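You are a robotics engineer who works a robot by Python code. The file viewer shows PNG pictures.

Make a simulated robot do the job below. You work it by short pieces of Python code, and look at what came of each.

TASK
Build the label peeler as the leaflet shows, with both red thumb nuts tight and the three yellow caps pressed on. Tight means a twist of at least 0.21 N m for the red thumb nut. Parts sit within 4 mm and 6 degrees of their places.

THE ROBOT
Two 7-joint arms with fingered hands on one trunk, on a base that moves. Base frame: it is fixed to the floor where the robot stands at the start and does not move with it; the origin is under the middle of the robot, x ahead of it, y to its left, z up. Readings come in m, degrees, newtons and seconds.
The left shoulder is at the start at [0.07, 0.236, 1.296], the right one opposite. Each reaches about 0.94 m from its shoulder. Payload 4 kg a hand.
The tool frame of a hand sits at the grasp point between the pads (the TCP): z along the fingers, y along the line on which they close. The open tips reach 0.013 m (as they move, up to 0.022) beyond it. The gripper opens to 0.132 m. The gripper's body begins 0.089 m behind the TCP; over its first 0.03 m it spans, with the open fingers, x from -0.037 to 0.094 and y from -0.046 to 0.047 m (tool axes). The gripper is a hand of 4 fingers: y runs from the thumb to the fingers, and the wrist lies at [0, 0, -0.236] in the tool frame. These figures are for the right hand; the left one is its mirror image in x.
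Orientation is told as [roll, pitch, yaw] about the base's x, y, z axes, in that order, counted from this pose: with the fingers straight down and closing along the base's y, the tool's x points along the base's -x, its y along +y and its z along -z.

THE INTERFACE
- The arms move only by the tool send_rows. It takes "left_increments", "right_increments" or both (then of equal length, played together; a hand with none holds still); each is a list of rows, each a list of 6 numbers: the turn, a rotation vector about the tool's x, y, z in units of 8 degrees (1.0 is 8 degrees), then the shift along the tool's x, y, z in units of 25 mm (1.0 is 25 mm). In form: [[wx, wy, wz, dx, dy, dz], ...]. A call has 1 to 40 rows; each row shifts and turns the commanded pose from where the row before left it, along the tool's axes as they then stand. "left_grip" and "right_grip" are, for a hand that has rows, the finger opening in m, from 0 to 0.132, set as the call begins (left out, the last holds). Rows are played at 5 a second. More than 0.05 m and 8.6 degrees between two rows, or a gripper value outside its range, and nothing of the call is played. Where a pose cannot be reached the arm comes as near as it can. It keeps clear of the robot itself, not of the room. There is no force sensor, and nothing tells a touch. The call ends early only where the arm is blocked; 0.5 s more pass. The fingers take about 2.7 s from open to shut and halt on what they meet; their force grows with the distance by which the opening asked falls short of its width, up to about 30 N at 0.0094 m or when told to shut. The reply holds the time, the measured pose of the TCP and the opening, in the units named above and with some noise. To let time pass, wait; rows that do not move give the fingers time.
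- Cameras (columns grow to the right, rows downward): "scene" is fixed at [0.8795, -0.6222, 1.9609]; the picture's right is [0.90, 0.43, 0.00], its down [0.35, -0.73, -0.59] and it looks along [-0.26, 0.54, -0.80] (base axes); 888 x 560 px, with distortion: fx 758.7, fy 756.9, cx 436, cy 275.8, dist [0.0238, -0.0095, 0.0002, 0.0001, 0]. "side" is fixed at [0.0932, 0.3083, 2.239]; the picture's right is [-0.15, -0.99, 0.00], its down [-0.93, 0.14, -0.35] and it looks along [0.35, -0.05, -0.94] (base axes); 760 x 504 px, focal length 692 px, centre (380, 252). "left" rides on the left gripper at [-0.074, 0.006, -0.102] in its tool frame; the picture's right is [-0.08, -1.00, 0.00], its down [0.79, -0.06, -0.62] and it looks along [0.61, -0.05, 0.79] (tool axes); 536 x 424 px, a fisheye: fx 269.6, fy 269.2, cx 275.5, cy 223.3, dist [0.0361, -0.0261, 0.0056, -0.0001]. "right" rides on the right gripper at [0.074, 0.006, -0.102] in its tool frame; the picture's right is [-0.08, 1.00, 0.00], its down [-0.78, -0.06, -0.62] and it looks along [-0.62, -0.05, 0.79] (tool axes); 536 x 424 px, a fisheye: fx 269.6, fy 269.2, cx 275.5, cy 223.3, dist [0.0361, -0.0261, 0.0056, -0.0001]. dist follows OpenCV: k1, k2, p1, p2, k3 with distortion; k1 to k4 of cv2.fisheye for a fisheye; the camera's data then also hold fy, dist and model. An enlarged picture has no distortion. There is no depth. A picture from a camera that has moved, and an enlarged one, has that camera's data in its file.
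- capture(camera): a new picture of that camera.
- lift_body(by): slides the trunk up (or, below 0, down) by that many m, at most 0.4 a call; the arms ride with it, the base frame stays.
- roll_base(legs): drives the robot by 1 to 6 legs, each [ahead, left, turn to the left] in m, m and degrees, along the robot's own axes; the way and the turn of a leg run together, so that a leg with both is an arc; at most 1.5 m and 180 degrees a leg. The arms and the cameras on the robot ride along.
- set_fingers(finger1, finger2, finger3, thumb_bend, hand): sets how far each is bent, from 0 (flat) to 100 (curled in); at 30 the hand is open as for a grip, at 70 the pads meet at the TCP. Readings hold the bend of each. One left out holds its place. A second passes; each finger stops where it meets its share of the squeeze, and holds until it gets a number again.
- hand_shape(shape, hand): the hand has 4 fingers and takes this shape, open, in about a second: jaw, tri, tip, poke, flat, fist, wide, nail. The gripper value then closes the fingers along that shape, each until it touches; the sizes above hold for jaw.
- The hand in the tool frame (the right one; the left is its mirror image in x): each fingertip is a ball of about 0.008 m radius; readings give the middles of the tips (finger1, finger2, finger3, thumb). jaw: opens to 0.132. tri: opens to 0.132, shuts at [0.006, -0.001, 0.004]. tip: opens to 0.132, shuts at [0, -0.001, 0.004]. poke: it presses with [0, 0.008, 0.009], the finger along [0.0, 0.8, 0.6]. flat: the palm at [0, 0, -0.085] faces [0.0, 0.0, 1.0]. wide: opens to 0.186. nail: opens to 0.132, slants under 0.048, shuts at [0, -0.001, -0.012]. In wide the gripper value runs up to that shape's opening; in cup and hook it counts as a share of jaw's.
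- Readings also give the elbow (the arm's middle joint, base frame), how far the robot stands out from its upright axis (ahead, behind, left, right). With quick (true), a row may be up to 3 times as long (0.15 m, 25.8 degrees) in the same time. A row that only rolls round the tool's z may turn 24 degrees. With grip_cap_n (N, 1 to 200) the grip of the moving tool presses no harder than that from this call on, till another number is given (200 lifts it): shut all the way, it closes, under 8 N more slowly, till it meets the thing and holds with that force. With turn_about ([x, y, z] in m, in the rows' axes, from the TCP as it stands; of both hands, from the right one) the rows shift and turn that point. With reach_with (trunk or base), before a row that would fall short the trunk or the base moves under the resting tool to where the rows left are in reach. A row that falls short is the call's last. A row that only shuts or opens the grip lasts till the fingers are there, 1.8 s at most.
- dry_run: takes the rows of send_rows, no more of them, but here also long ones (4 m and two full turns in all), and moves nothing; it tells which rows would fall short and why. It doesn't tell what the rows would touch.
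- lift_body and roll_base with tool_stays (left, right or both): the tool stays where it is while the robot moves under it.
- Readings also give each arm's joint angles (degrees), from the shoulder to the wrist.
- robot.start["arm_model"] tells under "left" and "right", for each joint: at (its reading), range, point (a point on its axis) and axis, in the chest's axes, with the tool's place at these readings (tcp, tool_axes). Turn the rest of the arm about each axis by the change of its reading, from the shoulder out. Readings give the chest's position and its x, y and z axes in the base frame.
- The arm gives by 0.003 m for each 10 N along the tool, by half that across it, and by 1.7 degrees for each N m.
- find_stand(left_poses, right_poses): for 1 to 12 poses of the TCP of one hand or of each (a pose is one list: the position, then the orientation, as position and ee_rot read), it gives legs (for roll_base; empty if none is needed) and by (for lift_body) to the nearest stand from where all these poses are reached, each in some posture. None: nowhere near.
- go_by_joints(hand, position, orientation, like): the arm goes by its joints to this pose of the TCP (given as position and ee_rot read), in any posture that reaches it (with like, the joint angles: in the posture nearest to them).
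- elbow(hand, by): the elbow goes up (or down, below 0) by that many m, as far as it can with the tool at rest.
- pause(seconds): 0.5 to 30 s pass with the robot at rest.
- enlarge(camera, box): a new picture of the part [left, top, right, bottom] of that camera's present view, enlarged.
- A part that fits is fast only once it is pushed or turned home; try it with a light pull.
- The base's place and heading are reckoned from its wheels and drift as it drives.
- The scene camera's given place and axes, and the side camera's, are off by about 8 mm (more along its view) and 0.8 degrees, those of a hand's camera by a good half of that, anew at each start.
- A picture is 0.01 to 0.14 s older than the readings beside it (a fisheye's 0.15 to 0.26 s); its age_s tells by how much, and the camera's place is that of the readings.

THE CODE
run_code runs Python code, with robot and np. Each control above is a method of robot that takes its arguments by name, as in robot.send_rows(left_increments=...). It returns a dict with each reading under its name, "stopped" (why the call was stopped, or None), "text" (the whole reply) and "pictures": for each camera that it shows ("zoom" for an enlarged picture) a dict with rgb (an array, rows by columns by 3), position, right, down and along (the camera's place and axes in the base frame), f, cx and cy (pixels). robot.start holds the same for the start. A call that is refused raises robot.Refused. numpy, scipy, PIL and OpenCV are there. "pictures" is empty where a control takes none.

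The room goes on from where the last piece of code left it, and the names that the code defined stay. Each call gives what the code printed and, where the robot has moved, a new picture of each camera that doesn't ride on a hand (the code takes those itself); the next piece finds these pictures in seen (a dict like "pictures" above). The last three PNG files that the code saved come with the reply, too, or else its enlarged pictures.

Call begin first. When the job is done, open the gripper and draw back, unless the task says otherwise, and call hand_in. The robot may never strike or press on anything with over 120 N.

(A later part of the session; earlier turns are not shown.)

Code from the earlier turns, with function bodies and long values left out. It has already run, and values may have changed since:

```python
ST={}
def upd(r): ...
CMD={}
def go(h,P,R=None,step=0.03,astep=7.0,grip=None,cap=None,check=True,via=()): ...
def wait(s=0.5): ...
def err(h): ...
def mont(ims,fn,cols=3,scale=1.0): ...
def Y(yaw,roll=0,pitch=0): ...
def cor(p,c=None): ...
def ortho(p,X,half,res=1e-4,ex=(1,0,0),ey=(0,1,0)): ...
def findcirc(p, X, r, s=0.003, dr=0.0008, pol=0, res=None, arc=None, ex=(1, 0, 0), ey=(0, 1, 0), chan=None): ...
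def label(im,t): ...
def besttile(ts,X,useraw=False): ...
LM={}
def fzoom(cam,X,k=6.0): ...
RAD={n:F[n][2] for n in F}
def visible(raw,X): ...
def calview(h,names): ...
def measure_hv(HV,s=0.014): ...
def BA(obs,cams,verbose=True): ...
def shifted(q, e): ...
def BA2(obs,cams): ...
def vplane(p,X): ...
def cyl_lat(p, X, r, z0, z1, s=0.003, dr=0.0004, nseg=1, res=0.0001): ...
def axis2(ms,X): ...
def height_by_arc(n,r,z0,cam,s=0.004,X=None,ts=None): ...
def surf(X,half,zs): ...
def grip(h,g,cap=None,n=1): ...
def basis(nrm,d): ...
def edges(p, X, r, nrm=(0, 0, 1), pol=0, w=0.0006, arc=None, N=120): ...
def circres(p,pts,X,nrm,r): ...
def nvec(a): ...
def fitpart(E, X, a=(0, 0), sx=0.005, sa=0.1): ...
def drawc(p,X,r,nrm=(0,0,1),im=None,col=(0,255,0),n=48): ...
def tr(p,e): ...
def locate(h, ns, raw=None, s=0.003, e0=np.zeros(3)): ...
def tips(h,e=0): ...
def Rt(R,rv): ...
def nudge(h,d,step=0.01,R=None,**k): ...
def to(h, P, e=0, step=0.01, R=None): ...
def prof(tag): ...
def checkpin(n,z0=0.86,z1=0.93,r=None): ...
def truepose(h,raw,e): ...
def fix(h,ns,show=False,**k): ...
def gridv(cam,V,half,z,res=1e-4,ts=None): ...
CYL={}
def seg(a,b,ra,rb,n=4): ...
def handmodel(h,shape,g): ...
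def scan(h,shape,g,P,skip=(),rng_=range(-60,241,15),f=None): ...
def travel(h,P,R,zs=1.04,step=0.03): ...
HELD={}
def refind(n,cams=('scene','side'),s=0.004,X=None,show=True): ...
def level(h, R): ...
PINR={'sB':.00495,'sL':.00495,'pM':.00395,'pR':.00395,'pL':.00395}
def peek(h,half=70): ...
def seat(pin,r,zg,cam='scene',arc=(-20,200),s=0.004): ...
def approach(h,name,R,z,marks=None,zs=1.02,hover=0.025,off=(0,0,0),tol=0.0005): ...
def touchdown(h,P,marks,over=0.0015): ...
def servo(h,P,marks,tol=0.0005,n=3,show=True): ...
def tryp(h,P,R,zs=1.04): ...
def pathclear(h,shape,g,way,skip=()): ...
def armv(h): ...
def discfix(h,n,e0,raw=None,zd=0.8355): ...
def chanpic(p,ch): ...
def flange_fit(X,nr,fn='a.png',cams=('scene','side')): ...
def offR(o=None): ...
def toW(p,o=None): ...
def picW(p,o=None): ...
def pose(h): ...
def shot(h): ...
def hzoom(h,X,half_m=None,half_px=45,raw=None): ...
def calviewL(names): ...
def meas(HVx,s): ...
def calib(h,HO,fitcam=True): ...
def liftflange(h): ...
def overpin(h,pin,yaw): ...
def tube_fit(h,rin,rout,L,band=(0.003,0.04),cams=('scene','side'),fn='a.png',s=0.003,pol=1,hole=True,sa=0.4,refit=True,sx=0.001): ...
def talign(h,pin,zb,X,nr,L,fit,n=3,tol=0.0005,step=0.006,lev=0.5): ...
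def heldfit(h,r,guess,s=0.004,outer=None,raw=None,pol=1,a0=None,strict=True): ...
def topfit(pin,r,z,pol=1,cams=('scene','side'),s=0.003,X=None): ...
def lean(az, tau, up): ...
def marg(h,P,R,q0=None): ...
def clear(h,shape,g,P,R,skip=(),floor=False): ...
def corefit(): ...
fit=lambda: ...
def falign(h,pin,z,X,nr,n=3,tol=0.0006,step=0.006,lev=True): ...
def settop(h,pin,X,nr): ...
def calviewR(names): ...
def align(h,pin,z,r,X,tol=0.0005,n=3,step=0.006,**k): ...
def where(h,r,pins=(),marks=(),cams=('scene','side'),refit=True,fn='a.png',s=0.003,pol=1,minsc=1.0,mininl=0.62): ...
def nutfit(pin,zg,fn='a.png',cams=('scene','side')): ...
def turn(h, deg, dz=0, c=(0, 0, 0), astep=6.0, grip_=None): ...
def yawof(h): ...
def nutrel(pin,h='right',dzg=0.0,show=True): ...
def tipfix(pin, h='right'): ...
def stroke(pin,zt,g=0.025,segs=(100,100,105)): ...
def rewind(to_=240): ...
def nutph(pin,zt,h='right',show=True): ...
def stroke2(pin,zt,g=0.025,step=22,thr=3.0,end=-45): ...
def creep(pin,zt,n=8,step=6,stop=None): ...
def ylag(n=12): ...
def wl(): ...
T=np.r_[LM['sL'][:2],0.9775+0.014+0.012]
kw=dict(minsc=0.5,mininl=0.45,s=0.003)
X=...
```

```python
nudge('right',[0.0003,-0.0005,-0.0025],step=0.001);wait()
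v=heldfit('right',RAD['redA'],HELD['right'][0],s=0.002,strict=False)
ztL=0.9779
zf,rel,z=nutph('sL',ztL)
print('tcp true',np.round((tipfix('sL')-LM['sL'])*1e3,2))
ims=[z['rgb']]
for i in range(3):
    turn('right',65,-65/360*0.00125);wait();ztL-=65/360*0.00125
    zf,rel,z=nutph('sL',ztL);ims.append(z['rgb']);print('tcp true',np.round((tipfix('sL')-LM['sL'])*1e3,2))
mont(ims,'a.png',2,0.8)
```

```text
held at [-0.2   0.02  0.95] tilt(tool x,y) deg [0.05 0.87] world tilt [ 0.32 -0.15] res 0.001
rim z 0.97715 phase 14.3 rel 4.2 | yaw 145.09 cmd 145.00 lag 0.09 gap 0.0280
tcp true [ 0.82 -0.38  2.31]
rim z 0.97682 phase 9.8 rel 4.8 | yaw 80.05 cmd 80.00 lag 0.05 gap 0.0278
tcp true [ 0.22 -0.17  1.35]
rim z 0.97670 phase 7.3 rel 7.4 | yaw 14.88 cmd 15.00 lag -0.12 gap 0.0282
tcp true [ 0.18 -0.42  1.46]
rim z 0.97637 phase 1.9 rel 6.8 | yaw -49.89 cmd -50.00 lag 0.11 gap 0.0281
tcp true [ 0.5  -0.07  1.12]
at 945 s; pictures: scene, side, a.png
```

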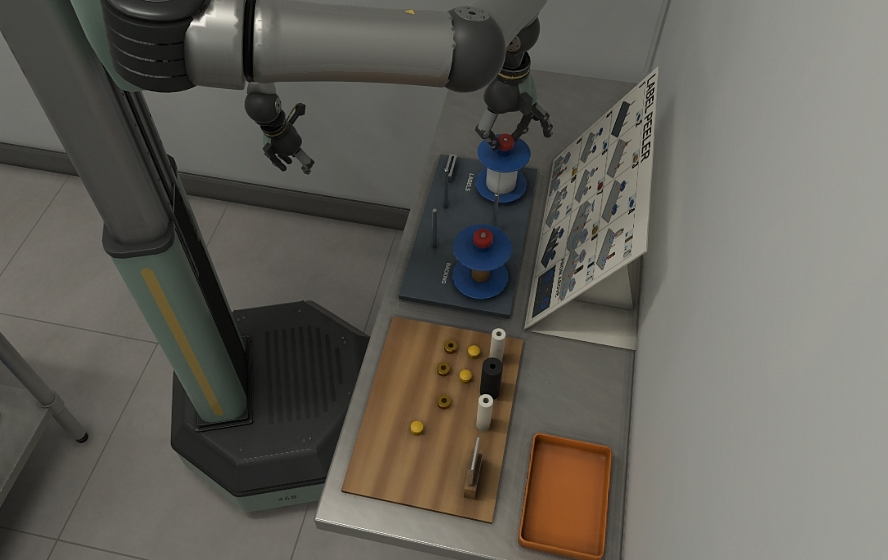

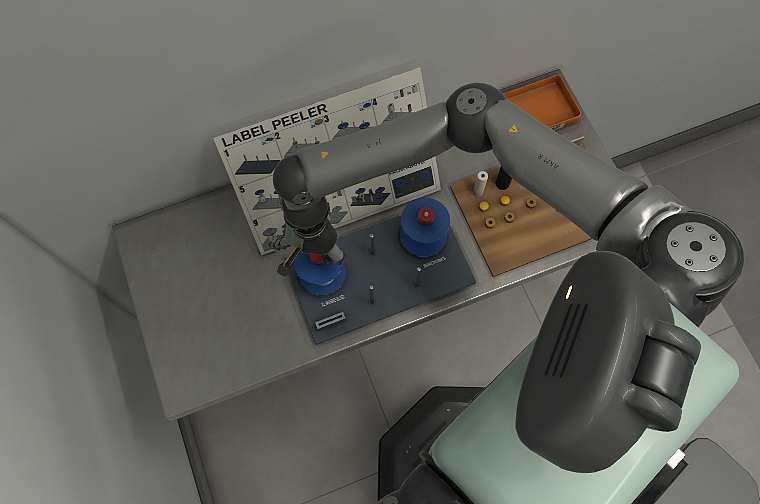

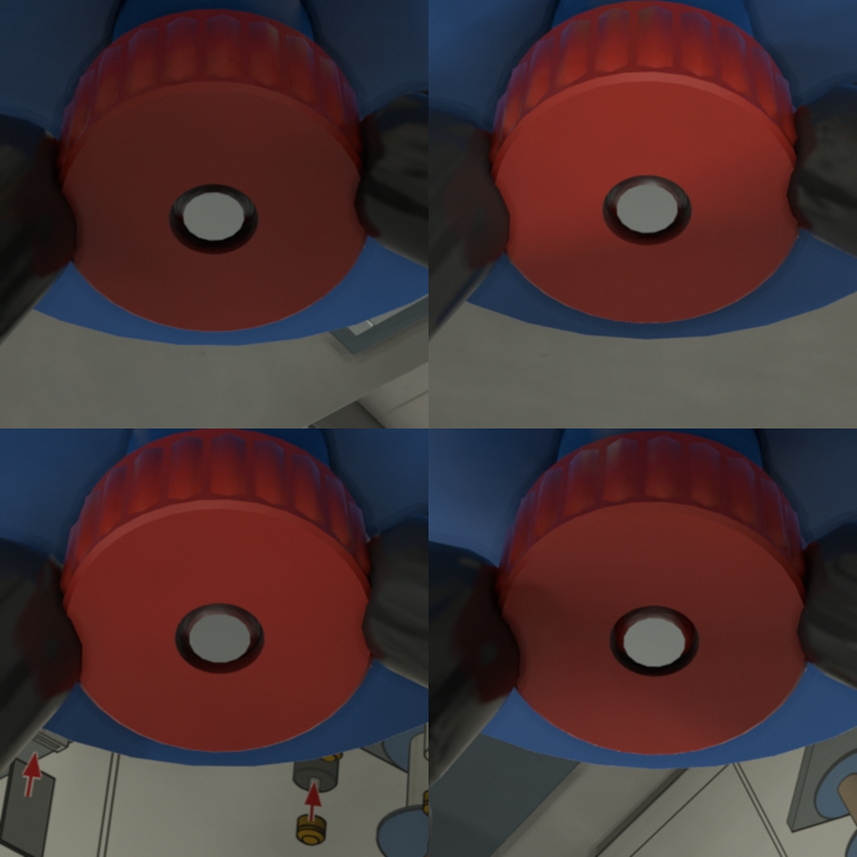

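```python
grip('right',0.043);wait();nudge('right',[-0.0003,0.0002,-0.003]);
ztL=0.9770
for k in range(3):
    rewind();grip('right',0.025,n=2);wait()
    for s_ in(100,100,100):
        turn('right',s_,-s_/360*0.00125);wait();ztL-=s_/360*0.00125
    zf,rel,z=nutph('sL',ztL);print(ztL,'tcp true',np.round((tipfix('sL')-LM['sL'])*1e3,2))
print(checkpin('pL'),checkpin('pR'))
mont([z['rgb']],'a.png',1)
```

```text
rim z 0.97531 phase 11.1 rel 11.1 | yaw -59.97 cmd -60.00 lag 0.03 gap 0.0258
0.9759583333333332 tcp true [ 0.87 -0.9  -2.89]
rim z 0.97432 phase 0.9 rel 0.6 | yaw -59.67 cmd -60.00 lag 0.33 gap 0.0271
0.9749166666666663 tcp true [ 0.96 -0.66 -2.24]
rim z 0.97342 phase 4.0 rel 3.6 | yaw -59.64 cmd -60.00 lag 0.36 gap 0.0262
0.9738749999999995 tcp true [ 0.93 -0.37 -1.59]
[array([-0.05, -0.05,  0.  ]), array([-0.05, -0.05, -0.05])] [array([0.2 , 0.05, 0.05]), array([-0.15,  0.  ,  0.05])]
at 1023 s; pictures: scene, side, a.png
```

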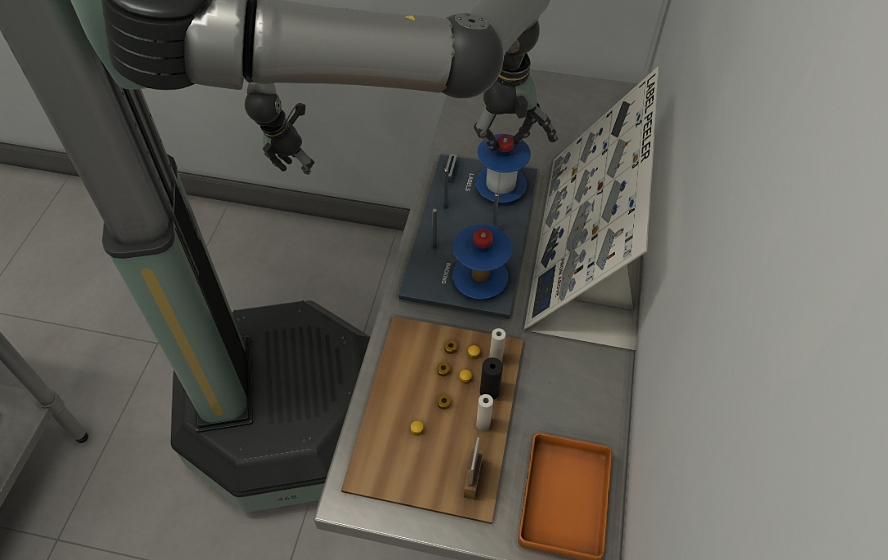

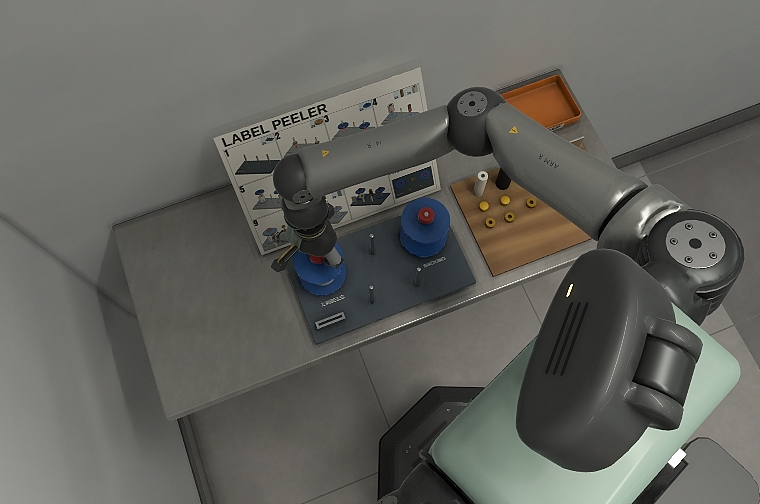

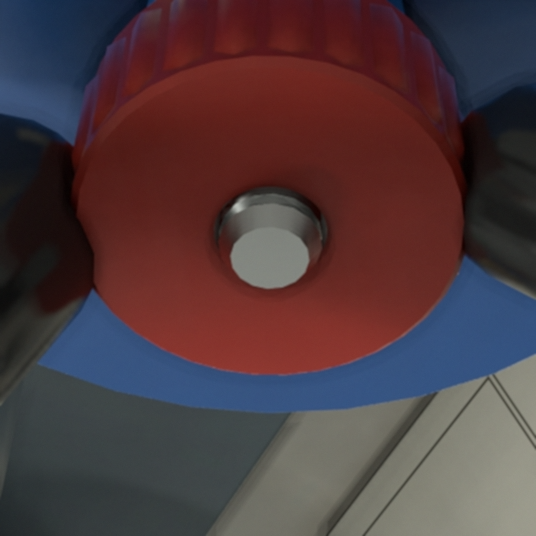

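```python
print('cmd',CMD['right'][0]-LM['sL'],'read',pose('right')[0]-LM['sL'])
def rimfix(pin,ztop,h='right'):
    raw=shot(h);z=cor(hzoom(h,LM[pin],raw=raw));T=LM[pin].copy()
    o2=findcirc(z,T,0.00295,s=0.004,dr=0.0002,pol=-1,chan=(0,.5,.5));zz=tr(z,T-o2['X']);ex,d=vplane(zz,T);Xg=np.r_[T[:2],ztop]
    o=findcirc(zz,Xg,0.0158,s=0.002,dr=0.0006,ex=ex,ey=-d,arc=(205,335),res=1e-4,pol=-1,chan=(1,-.5,-.5))
    print('tip r %.3f rim r %.3f'%(o2['r']*1e3,o['r']*1e3));return truepose(h,raw,T-o2['X'])[0]
print(rimfix('sL',0.9734)-LM['sL'])
rewind();print('read',pose('right')[0]-LM['sL'],rimfix('sL',0.9734)-LM['sL'])
mont([hzoom('right',LM['sL'],half_px=75)['rgb']],'a.png',1)
```

```text
cmd [ 0.0028  0.0015 -0.0101] read [ 0.0009 -0.     -0.0012]
tip r 2.992 rim r 15.521
[ 0.0009 -0.0004 -0.0016]
tip r 2.960 rim r 15.478
read [ 0.0014  0.0002 -0.0008] [ 0.001  -0.0014 -0.0016]
at 1034 s; pictures: scene, side, a.png
```

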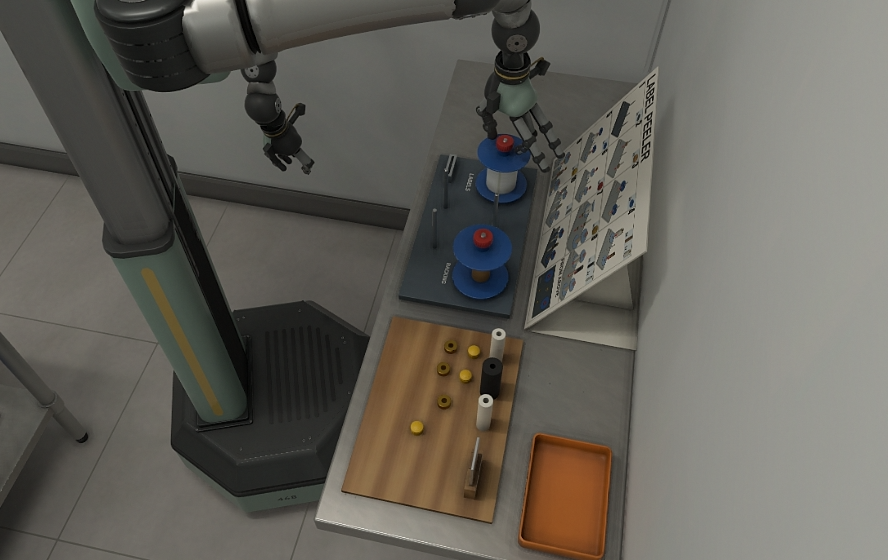

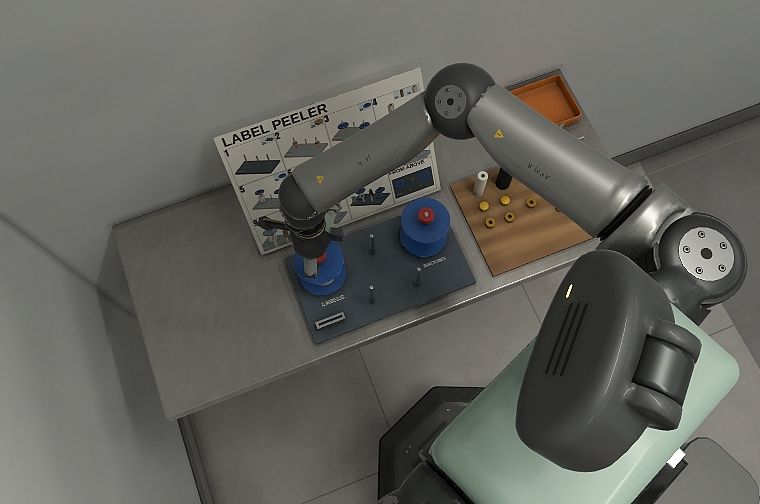

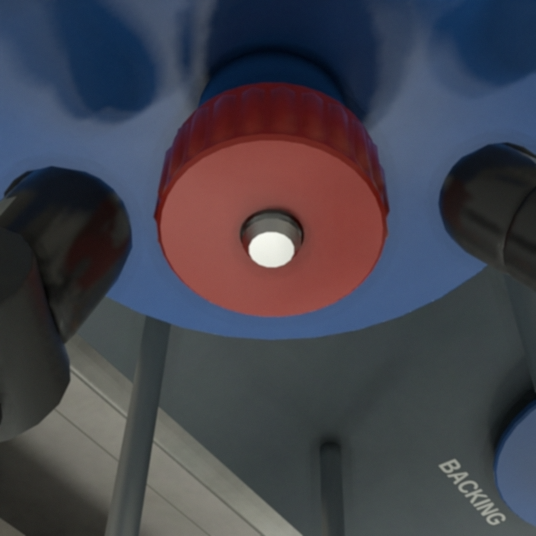

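```python
def rebase(h,Pt): CMD[h]=(np.array(Pt,float),CMD[h][1])
rebase('right',rimfix('sL',0.9734))
nudge('right',[-0.0005,0.0005,-0.0045]);wait();print(rimfix('sL',0.9734)-LM['sL'])
ztL=0.9738
ztL,tight,z=stroke2('sL',ztL,step=37,thr=4.0,end=-35)
print(rimfix('sL',0.9734)-LM['sL'])
mont([z['rgb']],'a.png',1)
```

```text
tip r 2.960 rim r 15.480
tip r 2.957 rim r 15.444
[ 0.0005 -0.0003 -0.0058]
rim z 0.97340 phase 1.7 rel 1.6 | yaw -119.86 cmd 240.00 lag -359.86 gap 0.0271
rim z 0.97317 phase 10.5 rel 2.5 | yaw -156.92 cmd 203.00 lag -359.92 gap 0.0270
rim z 0.97319 phase 3.7 rel 2.6 | yaw 166.08 cmd 166.00 lag 0.08 gap 0.0271
rim z 0.97296 phase 12.3 rel 3.2 | yaw 129.10 cmd 129.00 lag 0.10 gap 0.0271
rim z 0.97269 phase 4.5 rel 2.7 | yaw 91.79 cmd 92.00 lag -0.21 gap 0.0271
rim z 0.97281 phase 14.6 rel 4.7 | yaw 54.93 cmd 55.00 lag -0.07 gap 0.0271
rim z 0.97258 phase 8.2 rel 5.4 | yaw 17.79 cmd 18.00 lag -0.21 gap 0.0271
rim z 0.97235 phase 1.6 rel 5.9 | yaw -19.24 cmd -19.00 lag -0.24 gap 0.0270
rim z 0.97242 phase 9.3 rel 5.6 | yaw -56.32 cmd -56.00 lag -0.32 gap 0.0275
tip r 3.002 rim r 15.452
[-0.0002  0.0006 -0.0057]
at 1056 s; pictures: scene, side, a.png
```

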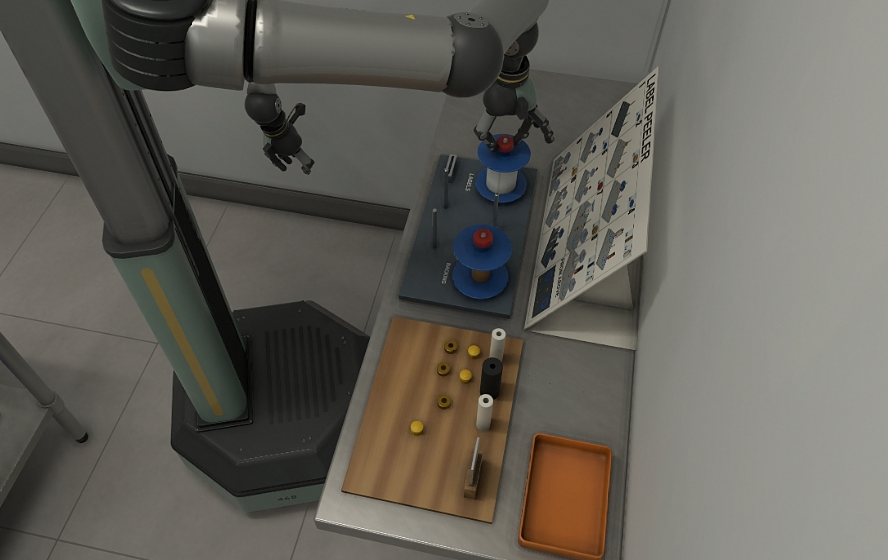

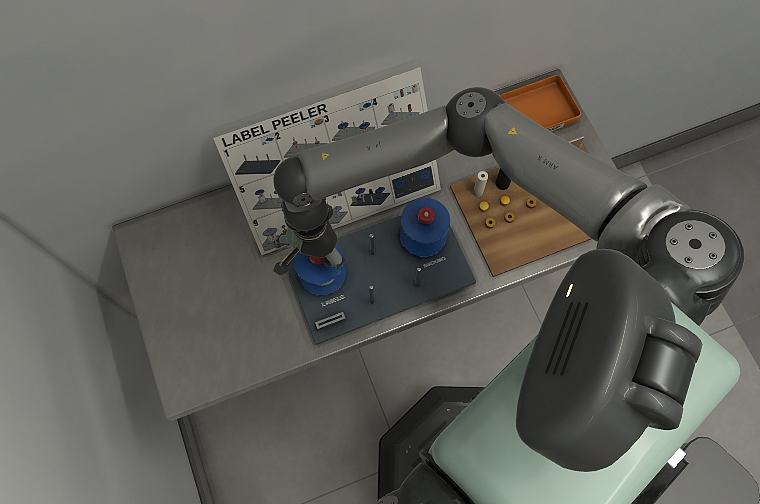

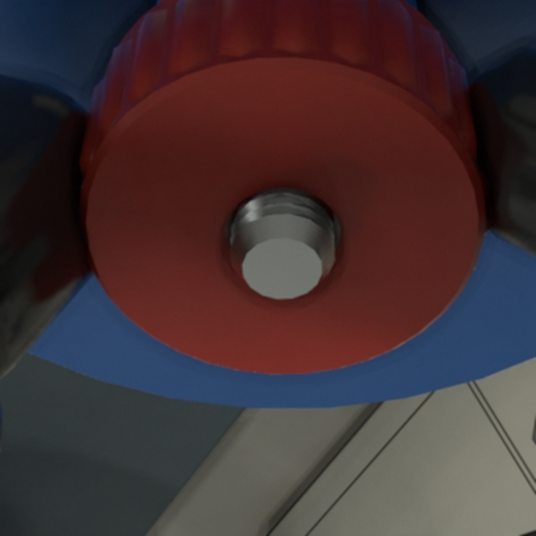

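```python
rewind();nudge('right',[0,0,-0.0015]);wait()
grip('right',0.018,n=3);wait();print('lag0',wl())
z=creep('sL',0.9726,n=32,step=8,stop=22)
print(checkpin('pL'),checkpin('pR'))
mont([z['rgb']],'a.png',1)
```

```text
lag0 0.0745963653147328
cmd 232  lagstep 0.5 cum 0.5 nut turned 7.5 rim 0.97245 wrist lag -0.03 gap 0.0274
cmd 224  lagstep -0.4 cum 0.1 nut turned 15.9 rim 0.97235 wrist lag 0.17 gap 0.0274
cmd 216  lagstep 0.1 cum 0.2 nut turned 23.8 rim 0.97230 wrist lag -0.23 gap 0.0274
cmd 208  lagstep -0.2 cum 0.0 nut turned 32.0 rim 0.97230 wrist lag 0.17 gap 0.0274
cmd 200  lagstep 0.2 cum 0.3 nut turned 39.7 rim 0.97225 wrist lag -0.23 gap 0.0274
cmd 192  lagstep -0.0 cum 0.3 nut turned 47.7 rim 0.97220 wrist lag -0.03 gap 0.0274
cmd 184  lagstep 0.0 cum 0.3 nut turned 55.7 rim 0.97215 wrist lag -0.23 gap 0.0274
cmd 176  lagstep 0.7 cum 1.0 nut turned 63.0 rim 0.97215 wrist lag -0.23 gap 0.0274
cmd 168  lagstep -0.1 cum 0.8 nut turned 71.2 rim 0.97205 wrist lag 0.07 gap 0.0273
cmd 160  lagstep 0.8 cum 1.6 nut turned 78.4 rim 0.97205 wrist lag -0.13 gap 0.0273
cmd 152  lagstep 0.1 cum 1.8 nut turned 86.2 rim 0.97195 wrist lag 0.07 gap 0.0273
cmd 144  lagstep -0.2 cum 1.6 nut turned 94.4 rim 0.97200 wrist lag 0.07 gap 0.0270
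cmd 136  lagstep 0.4 cum 2.0 nut turned 102.0 rim 0.97205 wrist lag -0.13 gap 0.0270
cmd 128  lagstep 0.1 cum 2.1 nut turned 109.9 rim 0.97225 wrist lag 0.17 gap 0.0270
cmd 120  lagstep 0.7 cum 2.8 nut turned 117.2 rim 0.97205 wrist lag -0.03 gap 0.0270
cmd 112  lagstep -0.1 cum 2.7 nut turned 125.3 rim 0.97205 wrist lag 0.27 gap 0.0270
cmd 104  lagstep -0.1 cum 2.7 nut turned 133.3 rim 0.97190 wrist lag 0.07 gap 0.0269
cmd 96  lagstep 0.1 cum 2.7 nut turned 141.3 rim 0.97190 wrist lag 0.17 gap 0.0269
cmd 88  lagstep 0.6 cum 3.3 nut turned 148.7 rim 0.97200 wrist lag 0.37 gap 0.0269
cmd 80  lagstep 1.3 cum 4.5 nut turned 155.5 rim 0.97200 wrist lag 0.37 gap 0.0269
cmd 72  lagstep 7.6 cum 12.1 nut turned 155.9 rim 0.97190 wrist lag 0.07 gap 0.0266
cmd 64  lagstep 5.0 cum 17.1 nut turned 158.9 rim 0.97400 wrist lag 0.27 gap 0.0264
cmd 56  lagstep 9.8 cum 26.8 nut turned 157.2 rim 0.97200 wrist lag 0.37 gap 0.0264
[array([-0.05, -0.05, -0.05]), array([-0.05, -0.05, -0.05])] [array([0.2 , 0.05, 0.05]), array([0.05, 0.  , 0.05])]
at 1100 s; pictures: scene, side, a.png
```

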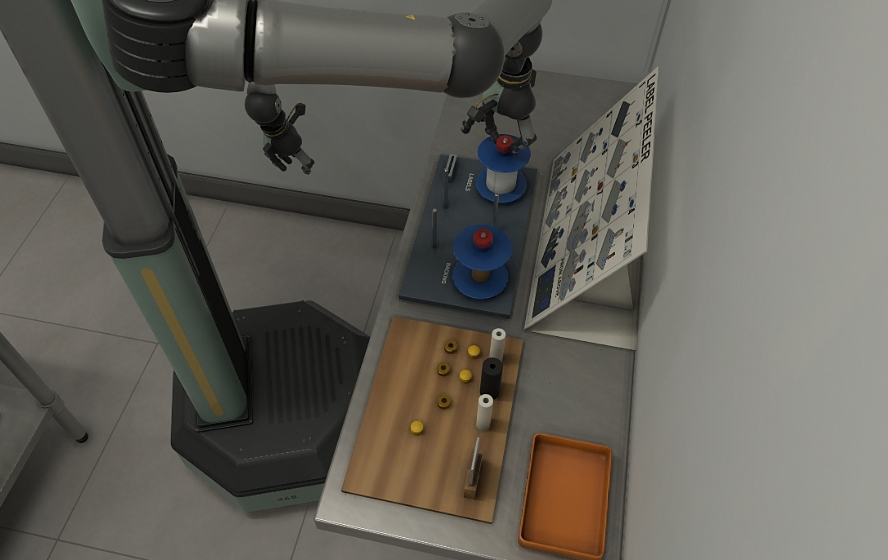

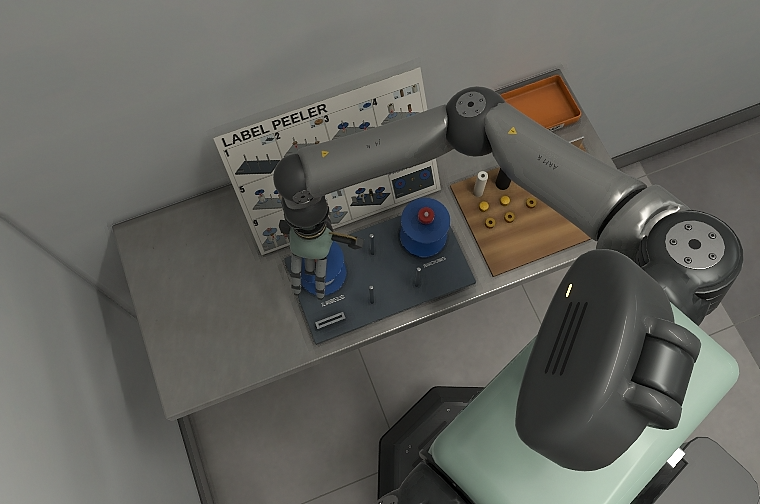

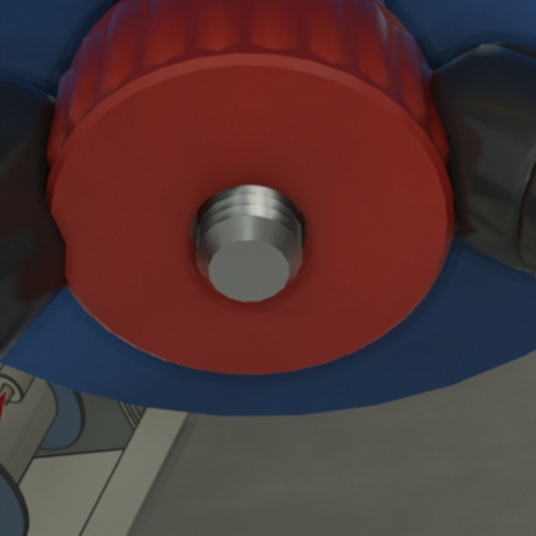

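```python
rewind(130);nudge('right',[0,0,0.002]);wait();print(rimfix('sL',0.972)-LM['sL'])
base=[]
for i in range(7):
    turn('right',6,0);wait();base.append(wl())
print(np.round(base,2))
rewind(130)
print(nutph('sL',0.9725)[:2])
grip('right',0.016,n=3);wait()
z=creep('sL',0.9725,n=12,stop=20)
print(checkpin('pL'),checkpin('pR'))
mont([z['rgb']],'a.png',cols=1,scale=1)
```

```text
tip r 2.976 rim r 15.487
[-0.0008  0.0007 -0.0061]
[-0.33 -0.23 -0.13 -0.13 -0.03 -0.23 -0.13]
rim z 0.97195 phase 12.1 rel 2.2 | yaw 129.93 cmd 130.00 lag -0.07 gap 0.0431
(np.float64(0.97195), np.float64(2.1925907396978346))
cmd 124  lagstep 4.8 cum 4.8 nut turned 1.2 rim 0.97185 wrist lag 0.47 gap 0.0283
cmd 118  lagstep 5.6 cum 10.5 nut turned 1.5 rim 0.97190 wrist lag 0.37 gap 0.0283
cmd 112  lagstep 1.7 cum 12.2 nut turned 5.8 rim 0.97195 wrist lag 0.27 gap 0.0283
cmd 106  lagstep 1.0 cum 13.2 nut turned 10.8 rim 0.97195 wrist lag 0.27 gap 0.0283
cmd 100  lagstep 0.9 cum 14.1 nut turned 15.9 rim 0.97185 wrist lag 0.57 gap 0.0283
cmd 94  lagstep 0.4 cum 14.5 nut turned 21.5 rim 0.97200 wrist lag 0.27 gap 0.0283
cmd 88  lagstep 1.3 cum 15.8 nut turned 26.2 rim 0.97185 wrist lag 0.57 gap 0.0287
cmd 82  lagstep 1.5 cum 17.3 nut turned 30.7 rim 0.97180 wrist lag 0.27 gap 0.0287
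cmd 76  lagstep 0.5 cum 17.8 nut turned 36.2 rim 0.97180 wrist lag 0.37 gap 0.0287
cmd 70  lagstep 0.8 cum 18.6 nut turned 41.4 rim 0.97200 wrist lag 0.37 gap 0.0287
cmd 64  lagstep 0.7 cum 19.2 nut turned 46.8 rim 0.97185 wrist lag 0.37 gap 0.0287
cmd 58  lagstep 3.6 cum 22.8 nut turned 49.2 rim 0.97185 wrist lag 0.37 gap 0.0287
[array([-0.05, -0.05, -0.05]), array([-0.05,  0.  , -0.05])] [array([0.2 , 0.05, 0.05]), array([-0.05,  0.05,  0.1 ])]
at 1132 s; pictures: scene, side, a.png
```

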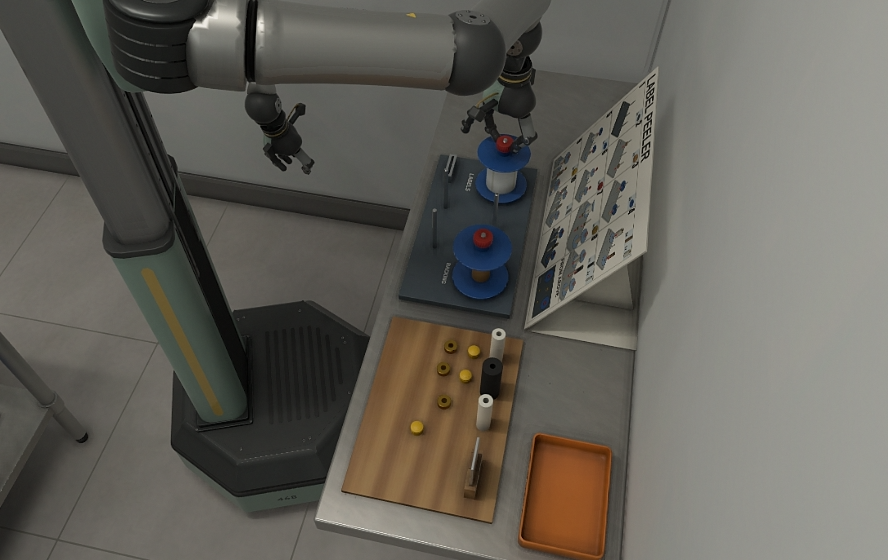

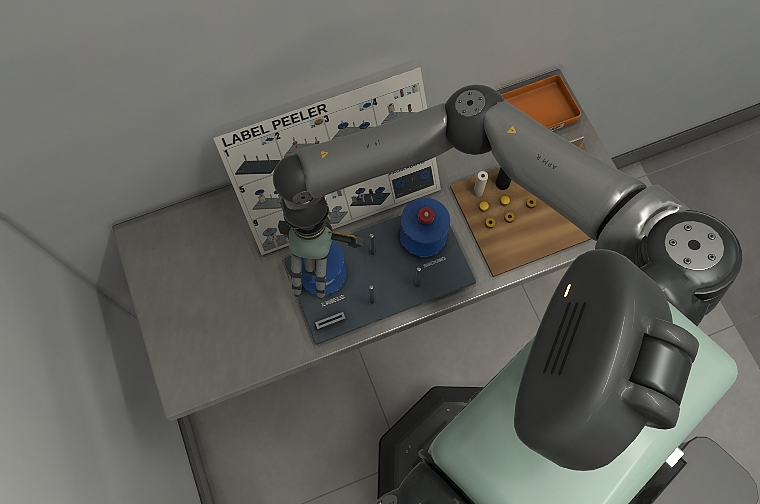

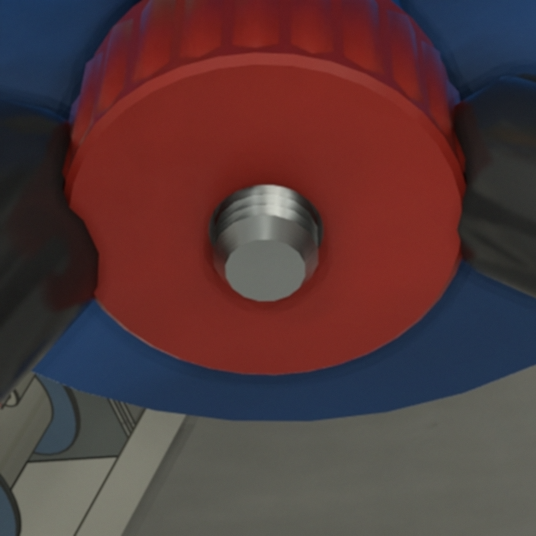

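```python
rewind(130)
grip('right',0.016,n=3);wait()
z=creep('sL',0.9725,n=10,stop=22)
print(checkpin('pL'),checkpin('pR'))
mont([z['rgb']],'a.png',cols=1,scale=1)
```

```text
cmd 124  lagstep 4.7 cum 4.7 nut turned 1.3 rim 0.97180 wrist lag 0.37 gap 0.0253
cmd 118  lagstep 7.0 cum 11.7 nut turned 0.3 rim 0.97180 wrist lag 0.07 gap 0.0253
cmd 112  lagstep 5.7 cum 17.4 nut turned 0.6 rim 0.97185 wrist lag 0.17 gap 0.0255
cmd 106  lagstep 5.3 cum 22.7 nut turned 1.3 rim 0.97185 wrist lag 0.67 gap 0.0255
[array([-0.05, -0.05, -0.05]), array([-0.05, -0.05,  0.  ])] [array([0.2 , 0.05, 0.05]), array([0. , 0.1, 0. ])]
at 1145 s; pictures: scene, side, a.png
```

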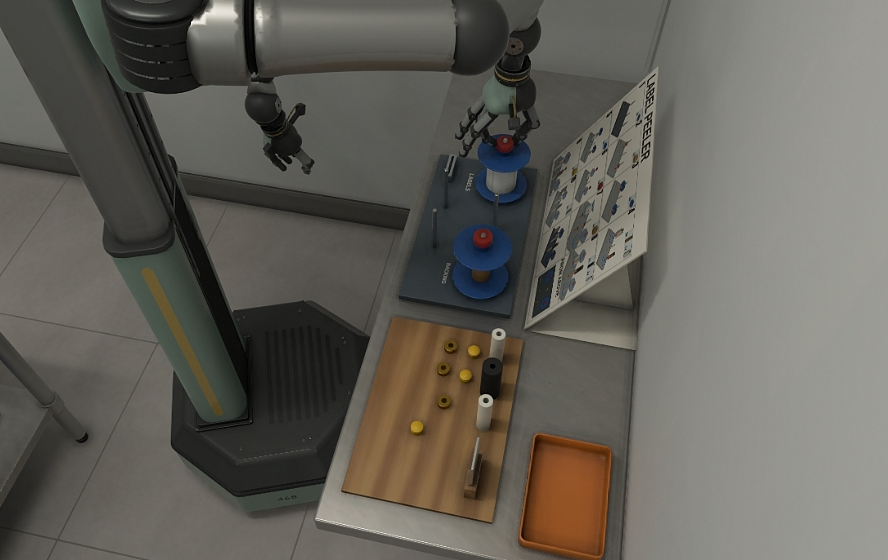

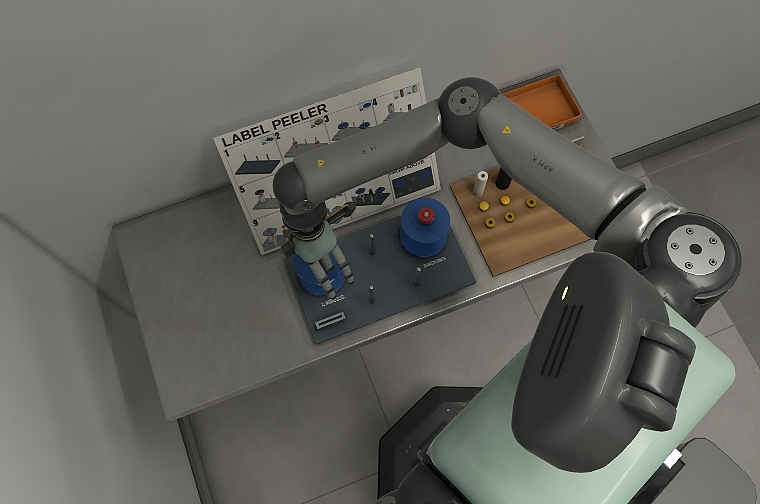

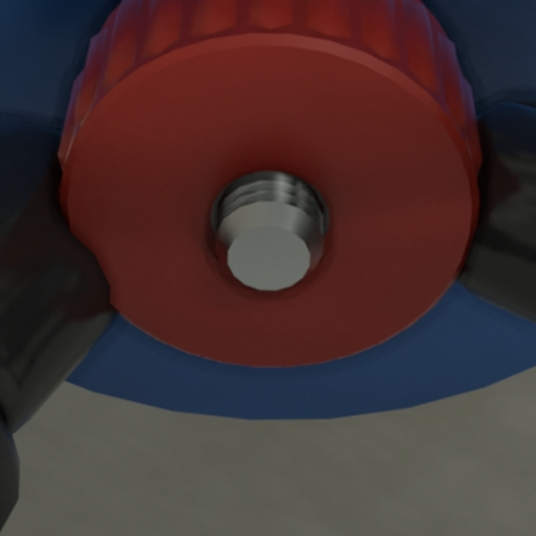

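```python
grip('right',0.046);wait();nudge('right',[0,0,0.06]);wait()
CYL['nutL']=(LM['sL'][:2],0.016,0.958,0.9728)
for n in['brass1','brass2','brass3']:
    print(n);P=np.r_[LM[n][:2],0.840]
    scan('right','nail',0.028,P,skip=(n,'board','table'))
for n in['pM','pR','pL']:
    for z in(0.872,0.90):
        print(n,z);P=np.r_[LM[n][:2],z]
        scan('right','nail',0.028,P,skip=(n,))
```

```text
brass1
-60: 2.3 white1 | -45: -7.7 plate | -30: -11.0 flB | -15: -11.0 flB | 0: -11.0 flB | 15: -8.0 plate | 30: -8.0 plate | 45: -7.7 plate | 60: -2.8 cap1 | 75: -10.5 cap1 | 90: -11.7 cap1 | 105: -5.7 cap1 | 120: 3.5 cap1 | 135: 5.4 black | 150: 1.3 brass2 | 165: -8.5 brass3 | 180: -5.2 brass3 | 195: -9.8 brass3 | 210: -15.8 black | 225: -8.1 black | 240: -19.2 black
brass2
-60: -7.5 white1 | -45: -10.8 white1 | -30: 1.3 brass1 | -15: -4.1 brass1 | 0: -4.7 brass1 | 15: -1.5 brass3 | 30: 3.6 brass3 | 45: 1.9 cap2 | 60: -7.0 cap2 | 75: -12.7 cap2 | 90: -10.5 cap2 | 105: -2.2 cap2 | 120: 0.5 cap1 | 135: -2.4 cap1 | 150: -3.5 cap3 | 165: -6.1 brass1 | 180: -9.0 cap3 | 195: -3.0 brass1 | 210: -9.2 white2 | 225: -8.7 black | 240: -21.3 black
brass3
-60: -7.5 black | -45: -22.2 black | -30: -15.5 cap1 | -15: -8.5 brass1 | 0: -9.8 cap1 | 15: -9.8 brass1 | 30: 3.1 brass1 | 45: 8.6 white2 | 60: -3.3 white2 | 75: -5.1 white2 | 90: 5.1 white2 | 105: -2.5 black | 120: -5.9 black | 135: 0.9 cap2 | 150: -5.2 cap2 | 165: -1.9 cap2 | 180: 0.5 brass2 | 195: -1.5 brass2 | 210: 0.9 stand | 225: -13.8 white2 | 240: -9.8 white2
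pM 0.872
-60: 4.5 leaflet | -45: 5.2 topL | -30: -1.9 roll | -15: -26.2 roll | 0: -14.1 roll | 15: -27.8 roll | 30: -6.0 roll | 45: 3.6 topL | 60: -2.3 pL | 75: -4.5 pL | 90: 2.2 nutB | 105: -1.0 pR | 120: 13.0 topB | 135: -0.5 pR | 150: -2.1 topB | 165: -14.6 core | 180: -5.5 core | 195: -9.8 core | 210: -0.8 topB | 225: 7.3 topB | 240: 3.1 leaflet
pM 0.9
-60: 18.3 leaflet | -45: -0.1 topL | -30: -9.7 topL | -15: -26.2 roll | 0: -14.1 roll | 15: -27.8 roll | 30: -9.7 topL | 45: -3.1 topL | 60: -2.3 pL | 75: -4.5 pL | 90: 6.0 pL | 105: -1.0 pR | 120: 13.1 pR | 135: -6.4 topB | 150: -9.7 topB | 165: -14.6 core | 180: -9.7 topB | 195: -9.8 core | 210: -9.7 topB | 225: 3.6 topB | 240: 16.9 leaflet
pR 0.872
-60: 12.7 topB | -45: -0.5 pM | -30: 11.2 pL | -15: -10.2 pL | 0: 7.3 pL | 15: -8.1 pL | 30: 11.1 topB | 45: 4.7 topB | 60: 3.0 topB | 75: 5.6 topB | 90: 12.7 topB | 105: 23.3 topB | 120: 18.2 topB | 135: 7.8 nutB | 150: -2.5 nutB | 165: 2.3 nutB | 180: 10.2 topB | 195: -1.1 topB | 210: -7.2 topB | 225: -20.1 core | 240: -3.8 core
pR 0.9
-60: 13.1 pM | -45: -0.5 pM | -30: 11.2 pL | -15: -10.2 pL | 0: 7.3 pL | 15: -8.1 pL | 30: 5.0 topB | 45: -3.8 topB | 60: -6.3 topB | 75: -2.5 topB | 90: 7.2 topB | 105: 20.2 topB | 120: 34.5 topB | 135: 24.5 nutB | 150: 18.9 nutB | 165: 21.2 nutB | 180: 12.4 topB | 195: -7.3 topB | 210: -9.7 topB | 225: -20.1 core | 240: -9.7 topB
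pL 0.872
-60: -18.6 roll | -45: -19.7 roll | -30: -12.4 roll | -15: 4.7 topL | 0: 11.9 slot | 15: 10.5 slot | 30: 16.0 slot | 45: 24.7 plate | 60: 24.7 plate | 75: 21.6 pR | 90: 13.0 pR | 105: 16.8 pR | 120: 12.8 topL | 135: 13.0 topL | 150: 11.2 pR | 165: -10.2 pR | 180: 7.3 pR | 195: -8.1 pR | 210: 11.7 nutL | 225: 3.7 pM | 240: -2.3 pM
pL 0.9
-60: -18.6 roll | -45: -19.7 roll | -30: -12.4 roll | -15: -5.3 topL | 0: 13.7 topL | 15: 32.5 topL | 30: 41.0 slot | 45: 44.0 pM | 60: 37.1 pM | 75: 35.3 topL | 90: 21.9 topL | 105: 11.0 topL | 120: 4.8 topL | 135: 5.0 topL | 150: 11.2 pR | 165: -10.2 pR | 180: 7.3 pR | 195: -8.1 pR | 210: 15.1 pR | 225: 3.7 pM | 240: -2.3 pM
at 1150 s; pictures: scene, side
```

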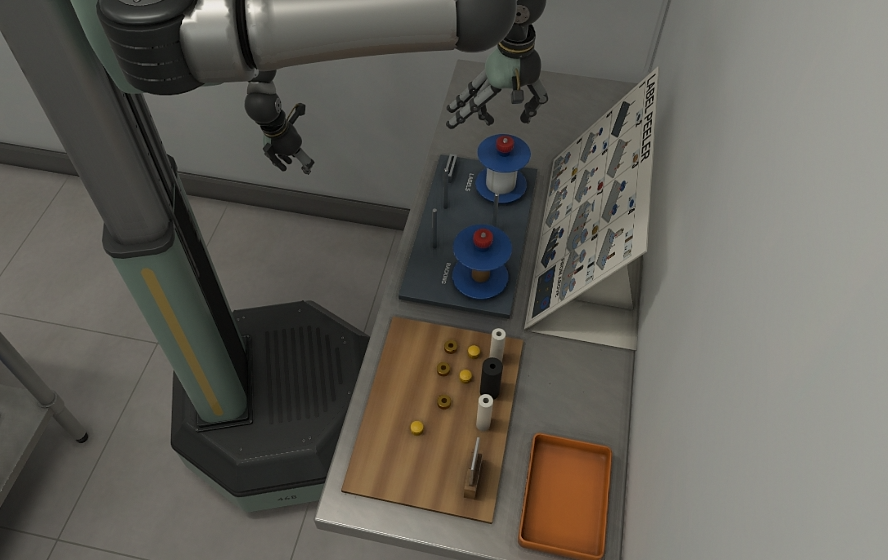

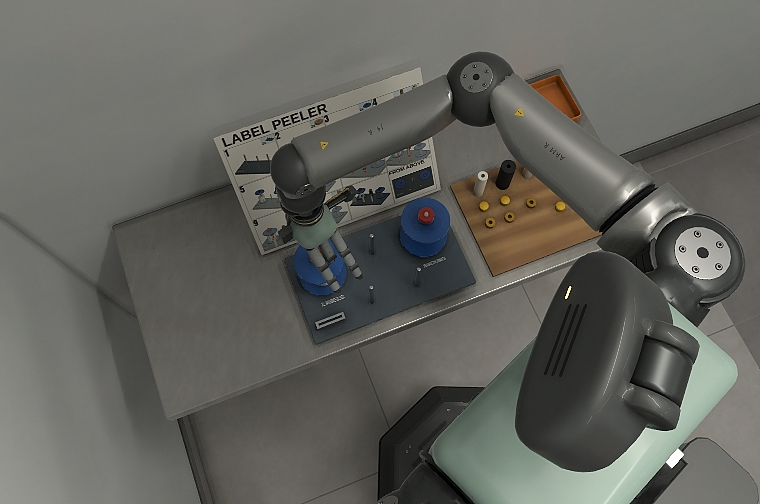

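```python
for sh in['nail','tip','jaw']:
    S=handmodel('right',sh,0.028);lo=S[S[:,2]+S[:,3]>-0.02];print(sh,len(S));print(np.round(lo*1e3,1))
for n in['brass1','brass2','brass3']:
    P=np.r_[LM[n][:2],0.840];r=[(clear('right','nail',0.028,P,Y(y),skip=(n,))[0],y) for y in range(-70,246,3)];r.sort(reverse=True);print(n,r[:8])
```

```text
nail 65
[[  0.   21.7 -10.5   8. ]
 [  0.   32.2 -14.5   8.5]
 [  0.   42.7 -18.5   9. ]
 [  0.   42.7 -18.5   9. ]
 [  0.   46.  -28.3   9.5]
 [ 23.   93.6 -20.9   9.7]
 [ 23.  102.  -11.    9.5]
 [-23.   93.6 -20.9   9.7]
 [-23.  102.  -11.    9.5]
 [  0.  -23.3 -11.5   9.3]
 [  0.  -32.8 -14.2   9.9]
 [  0.  -42.3 -17.   10.5]
 [  0.  -42.3 -17.   10.5]
 [  0.  -46.6 -27.   11. ]]
tip 65
[[  0.   21.7   5.5   8. ]
 [  0.   29.7  -2.5   8.5]
 [  0.   37.7 -10.5   9. ]
 [  0.   37.7 -10.5   9. ]
 [  0.   40.7 -20.3   9.5]
 [ 23.   93.6 -20.9   9.7]
 [ 23.  102.  -11.    9.5]
 [-23.   93.6 -20.9   9.7]
 [-23.  102.  -11.    9.5]
 [  0.  -23.3   4.    9.3]
 [  0.  -27.3  -5.5   9.9]
 [  0.  -31.3 -15.   10.5]
 [  0.  -31.3 -15.   10.5]
 [  0.  -35.6 -25.3  11. ]]
jaw 71
[[  0.   21.7   5.5   8. ]
 [  0.   29.7  -2.5   8.5]
 [  0.   37.7 -10.5   9. ]
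 [  0.   37.7 -10.5   9. ]
 [  0.   40.7 -20.3   9.5]
 [ 23.   21.7   5.5   8. ]
 [ 23.   29.7  -2.5   8.5]
 [ 23.   37.7 -10.5   9. ]
 [ 23.   37.7 -10.5   9. ]
 [ 23.   40.7 -20.3   9.5]
 [-23.   21.7   5.5   8. ]
 [-23.   29.7  -2.5   8.5]
 [-23.   37.7 -10.5   9. ]
 [-23.   37.7 -10.5   9. ]
 [-23.   40.7 -20.3   9.5]
 [  0.  -23.3   4.    9.3]
 [  0.  -27.3  -5.5   9.9]
 [  0.  -31.3 -15.   10.5]
 [  0.  -31.3 -15.   10.5]
 [  0.  -35.6 -25.3  11. ]]
brass1 [((8.0, 'cap1'), 128), ((7.0, 'black'), 131), ((6.3, 'cap1'), 125), ((5.7, 'black'), 134), ((4.9, 'black'), 137), ((4.6, 'cap1'), 122), ((4.4, 'black'), 140), ((4.3, 'white1'), -58)]
brass2 [((6.5, 'brass3'), 35), ((5.9, 'cap2'), 38), ((4.7, 'brass3'), 32), ((4.2, 'cap2'), 41), ((3.1, 'brass3'), 29), ((2.5, 'cap2'), 44), ((2.5, 'cap1'), 116), ((2.4, 'cap2'), 113)]
brass3 [((12.2, 'brass2'), 41), ((10.2, 'brass2'), 38), ((9.5, 'white2'), 44), ((8.4, 'brass2'), 35), ((6.8, 'white2'), 92), ((6.8, 'white2'), 47), ((6.6, 'brass2'), 32), ((4.9, 'black'), 95)]
at 1150 s; pictures: none, as the robot has not moved
```

```python
upd(robot.hand_shape(shape='nail',hand='right'));grip('right',0.028);wait()
print(ST['right_finger_gap'],pose('right')[0]-CMD['right'][0])
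_,P=approach('right','brass3',Y(40),0.8395,zs=1.04,hover=0.03)
raw=shot('right');mont([raw['rgb'],hzoom('right',LM['brass3'],half_px=80,raw=raw)['rgb']],'a.png',2)
```

```text
0.028 [-0.0007  0.0023  0.0016]
  off mm [-0.43 -0.11 -0.36] true-cmd [-1.8  0.9 -1.8]
at 1162 s; pictures: scene, side, a.png
```

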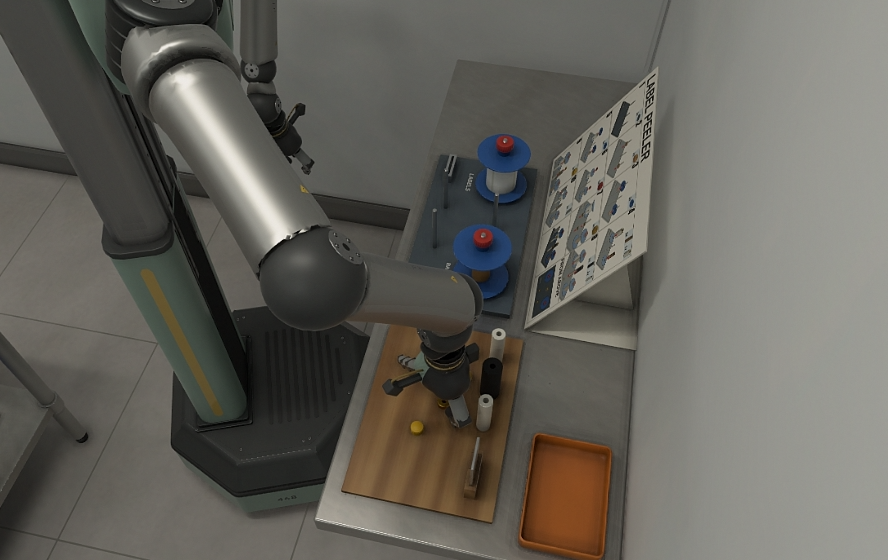

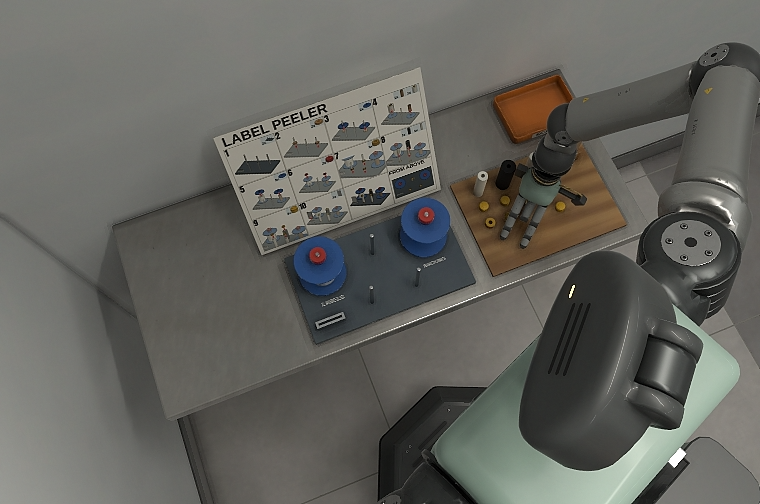

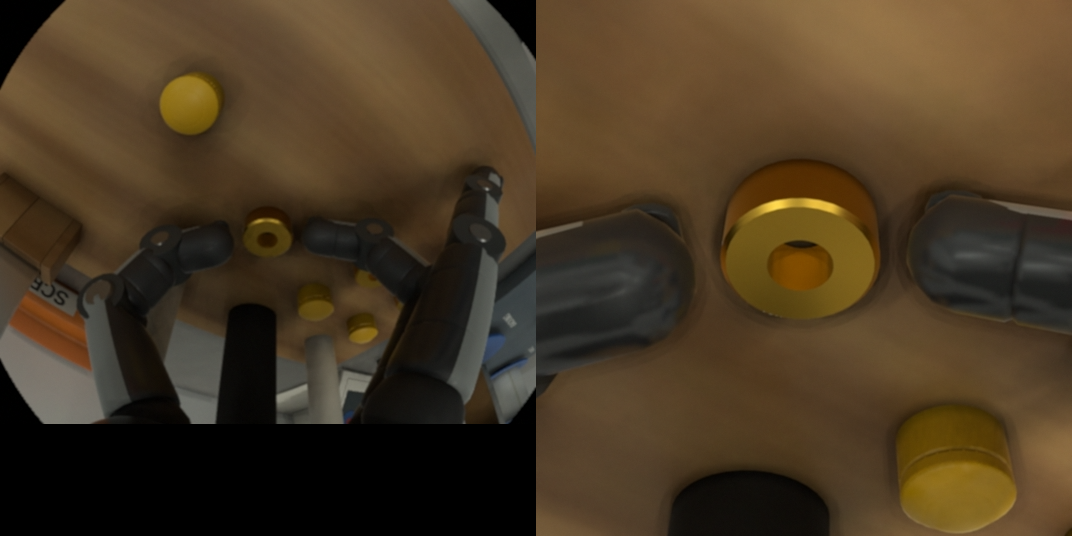

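```python
P[2]=0.8390
Pt=touchdown('right',P,['brass3'],over=0.001)
grip('right',0.014,n=2);wait();print(ST['right_finger_gap'])
nudge('right',[0,0,0.03],step=0.008);wait();print(ST['right_finger_gap'])
v=heldfit('right',RAD['brass3'],(0,0,-0.012),strict=False)
mont([v,peek('right')['rgb']],'a.png',2)
```

```text
e [-0.08 -0.46 -0.01] res 0.012 ['brass3'] true-cmd [-1.8   1.45 -0.99] [-0.08 -0.08 -0.2 ]
  at [-0.3   0.48 -0.32]
0.0158
0.016
held at [  0.15  -1.34 -12.59] tilt(tool x,y) deg [-0.41  0.12] world tilt [0.21 0.25] res 0.001
at 1167 s; pictures: scene, side, a.png
```

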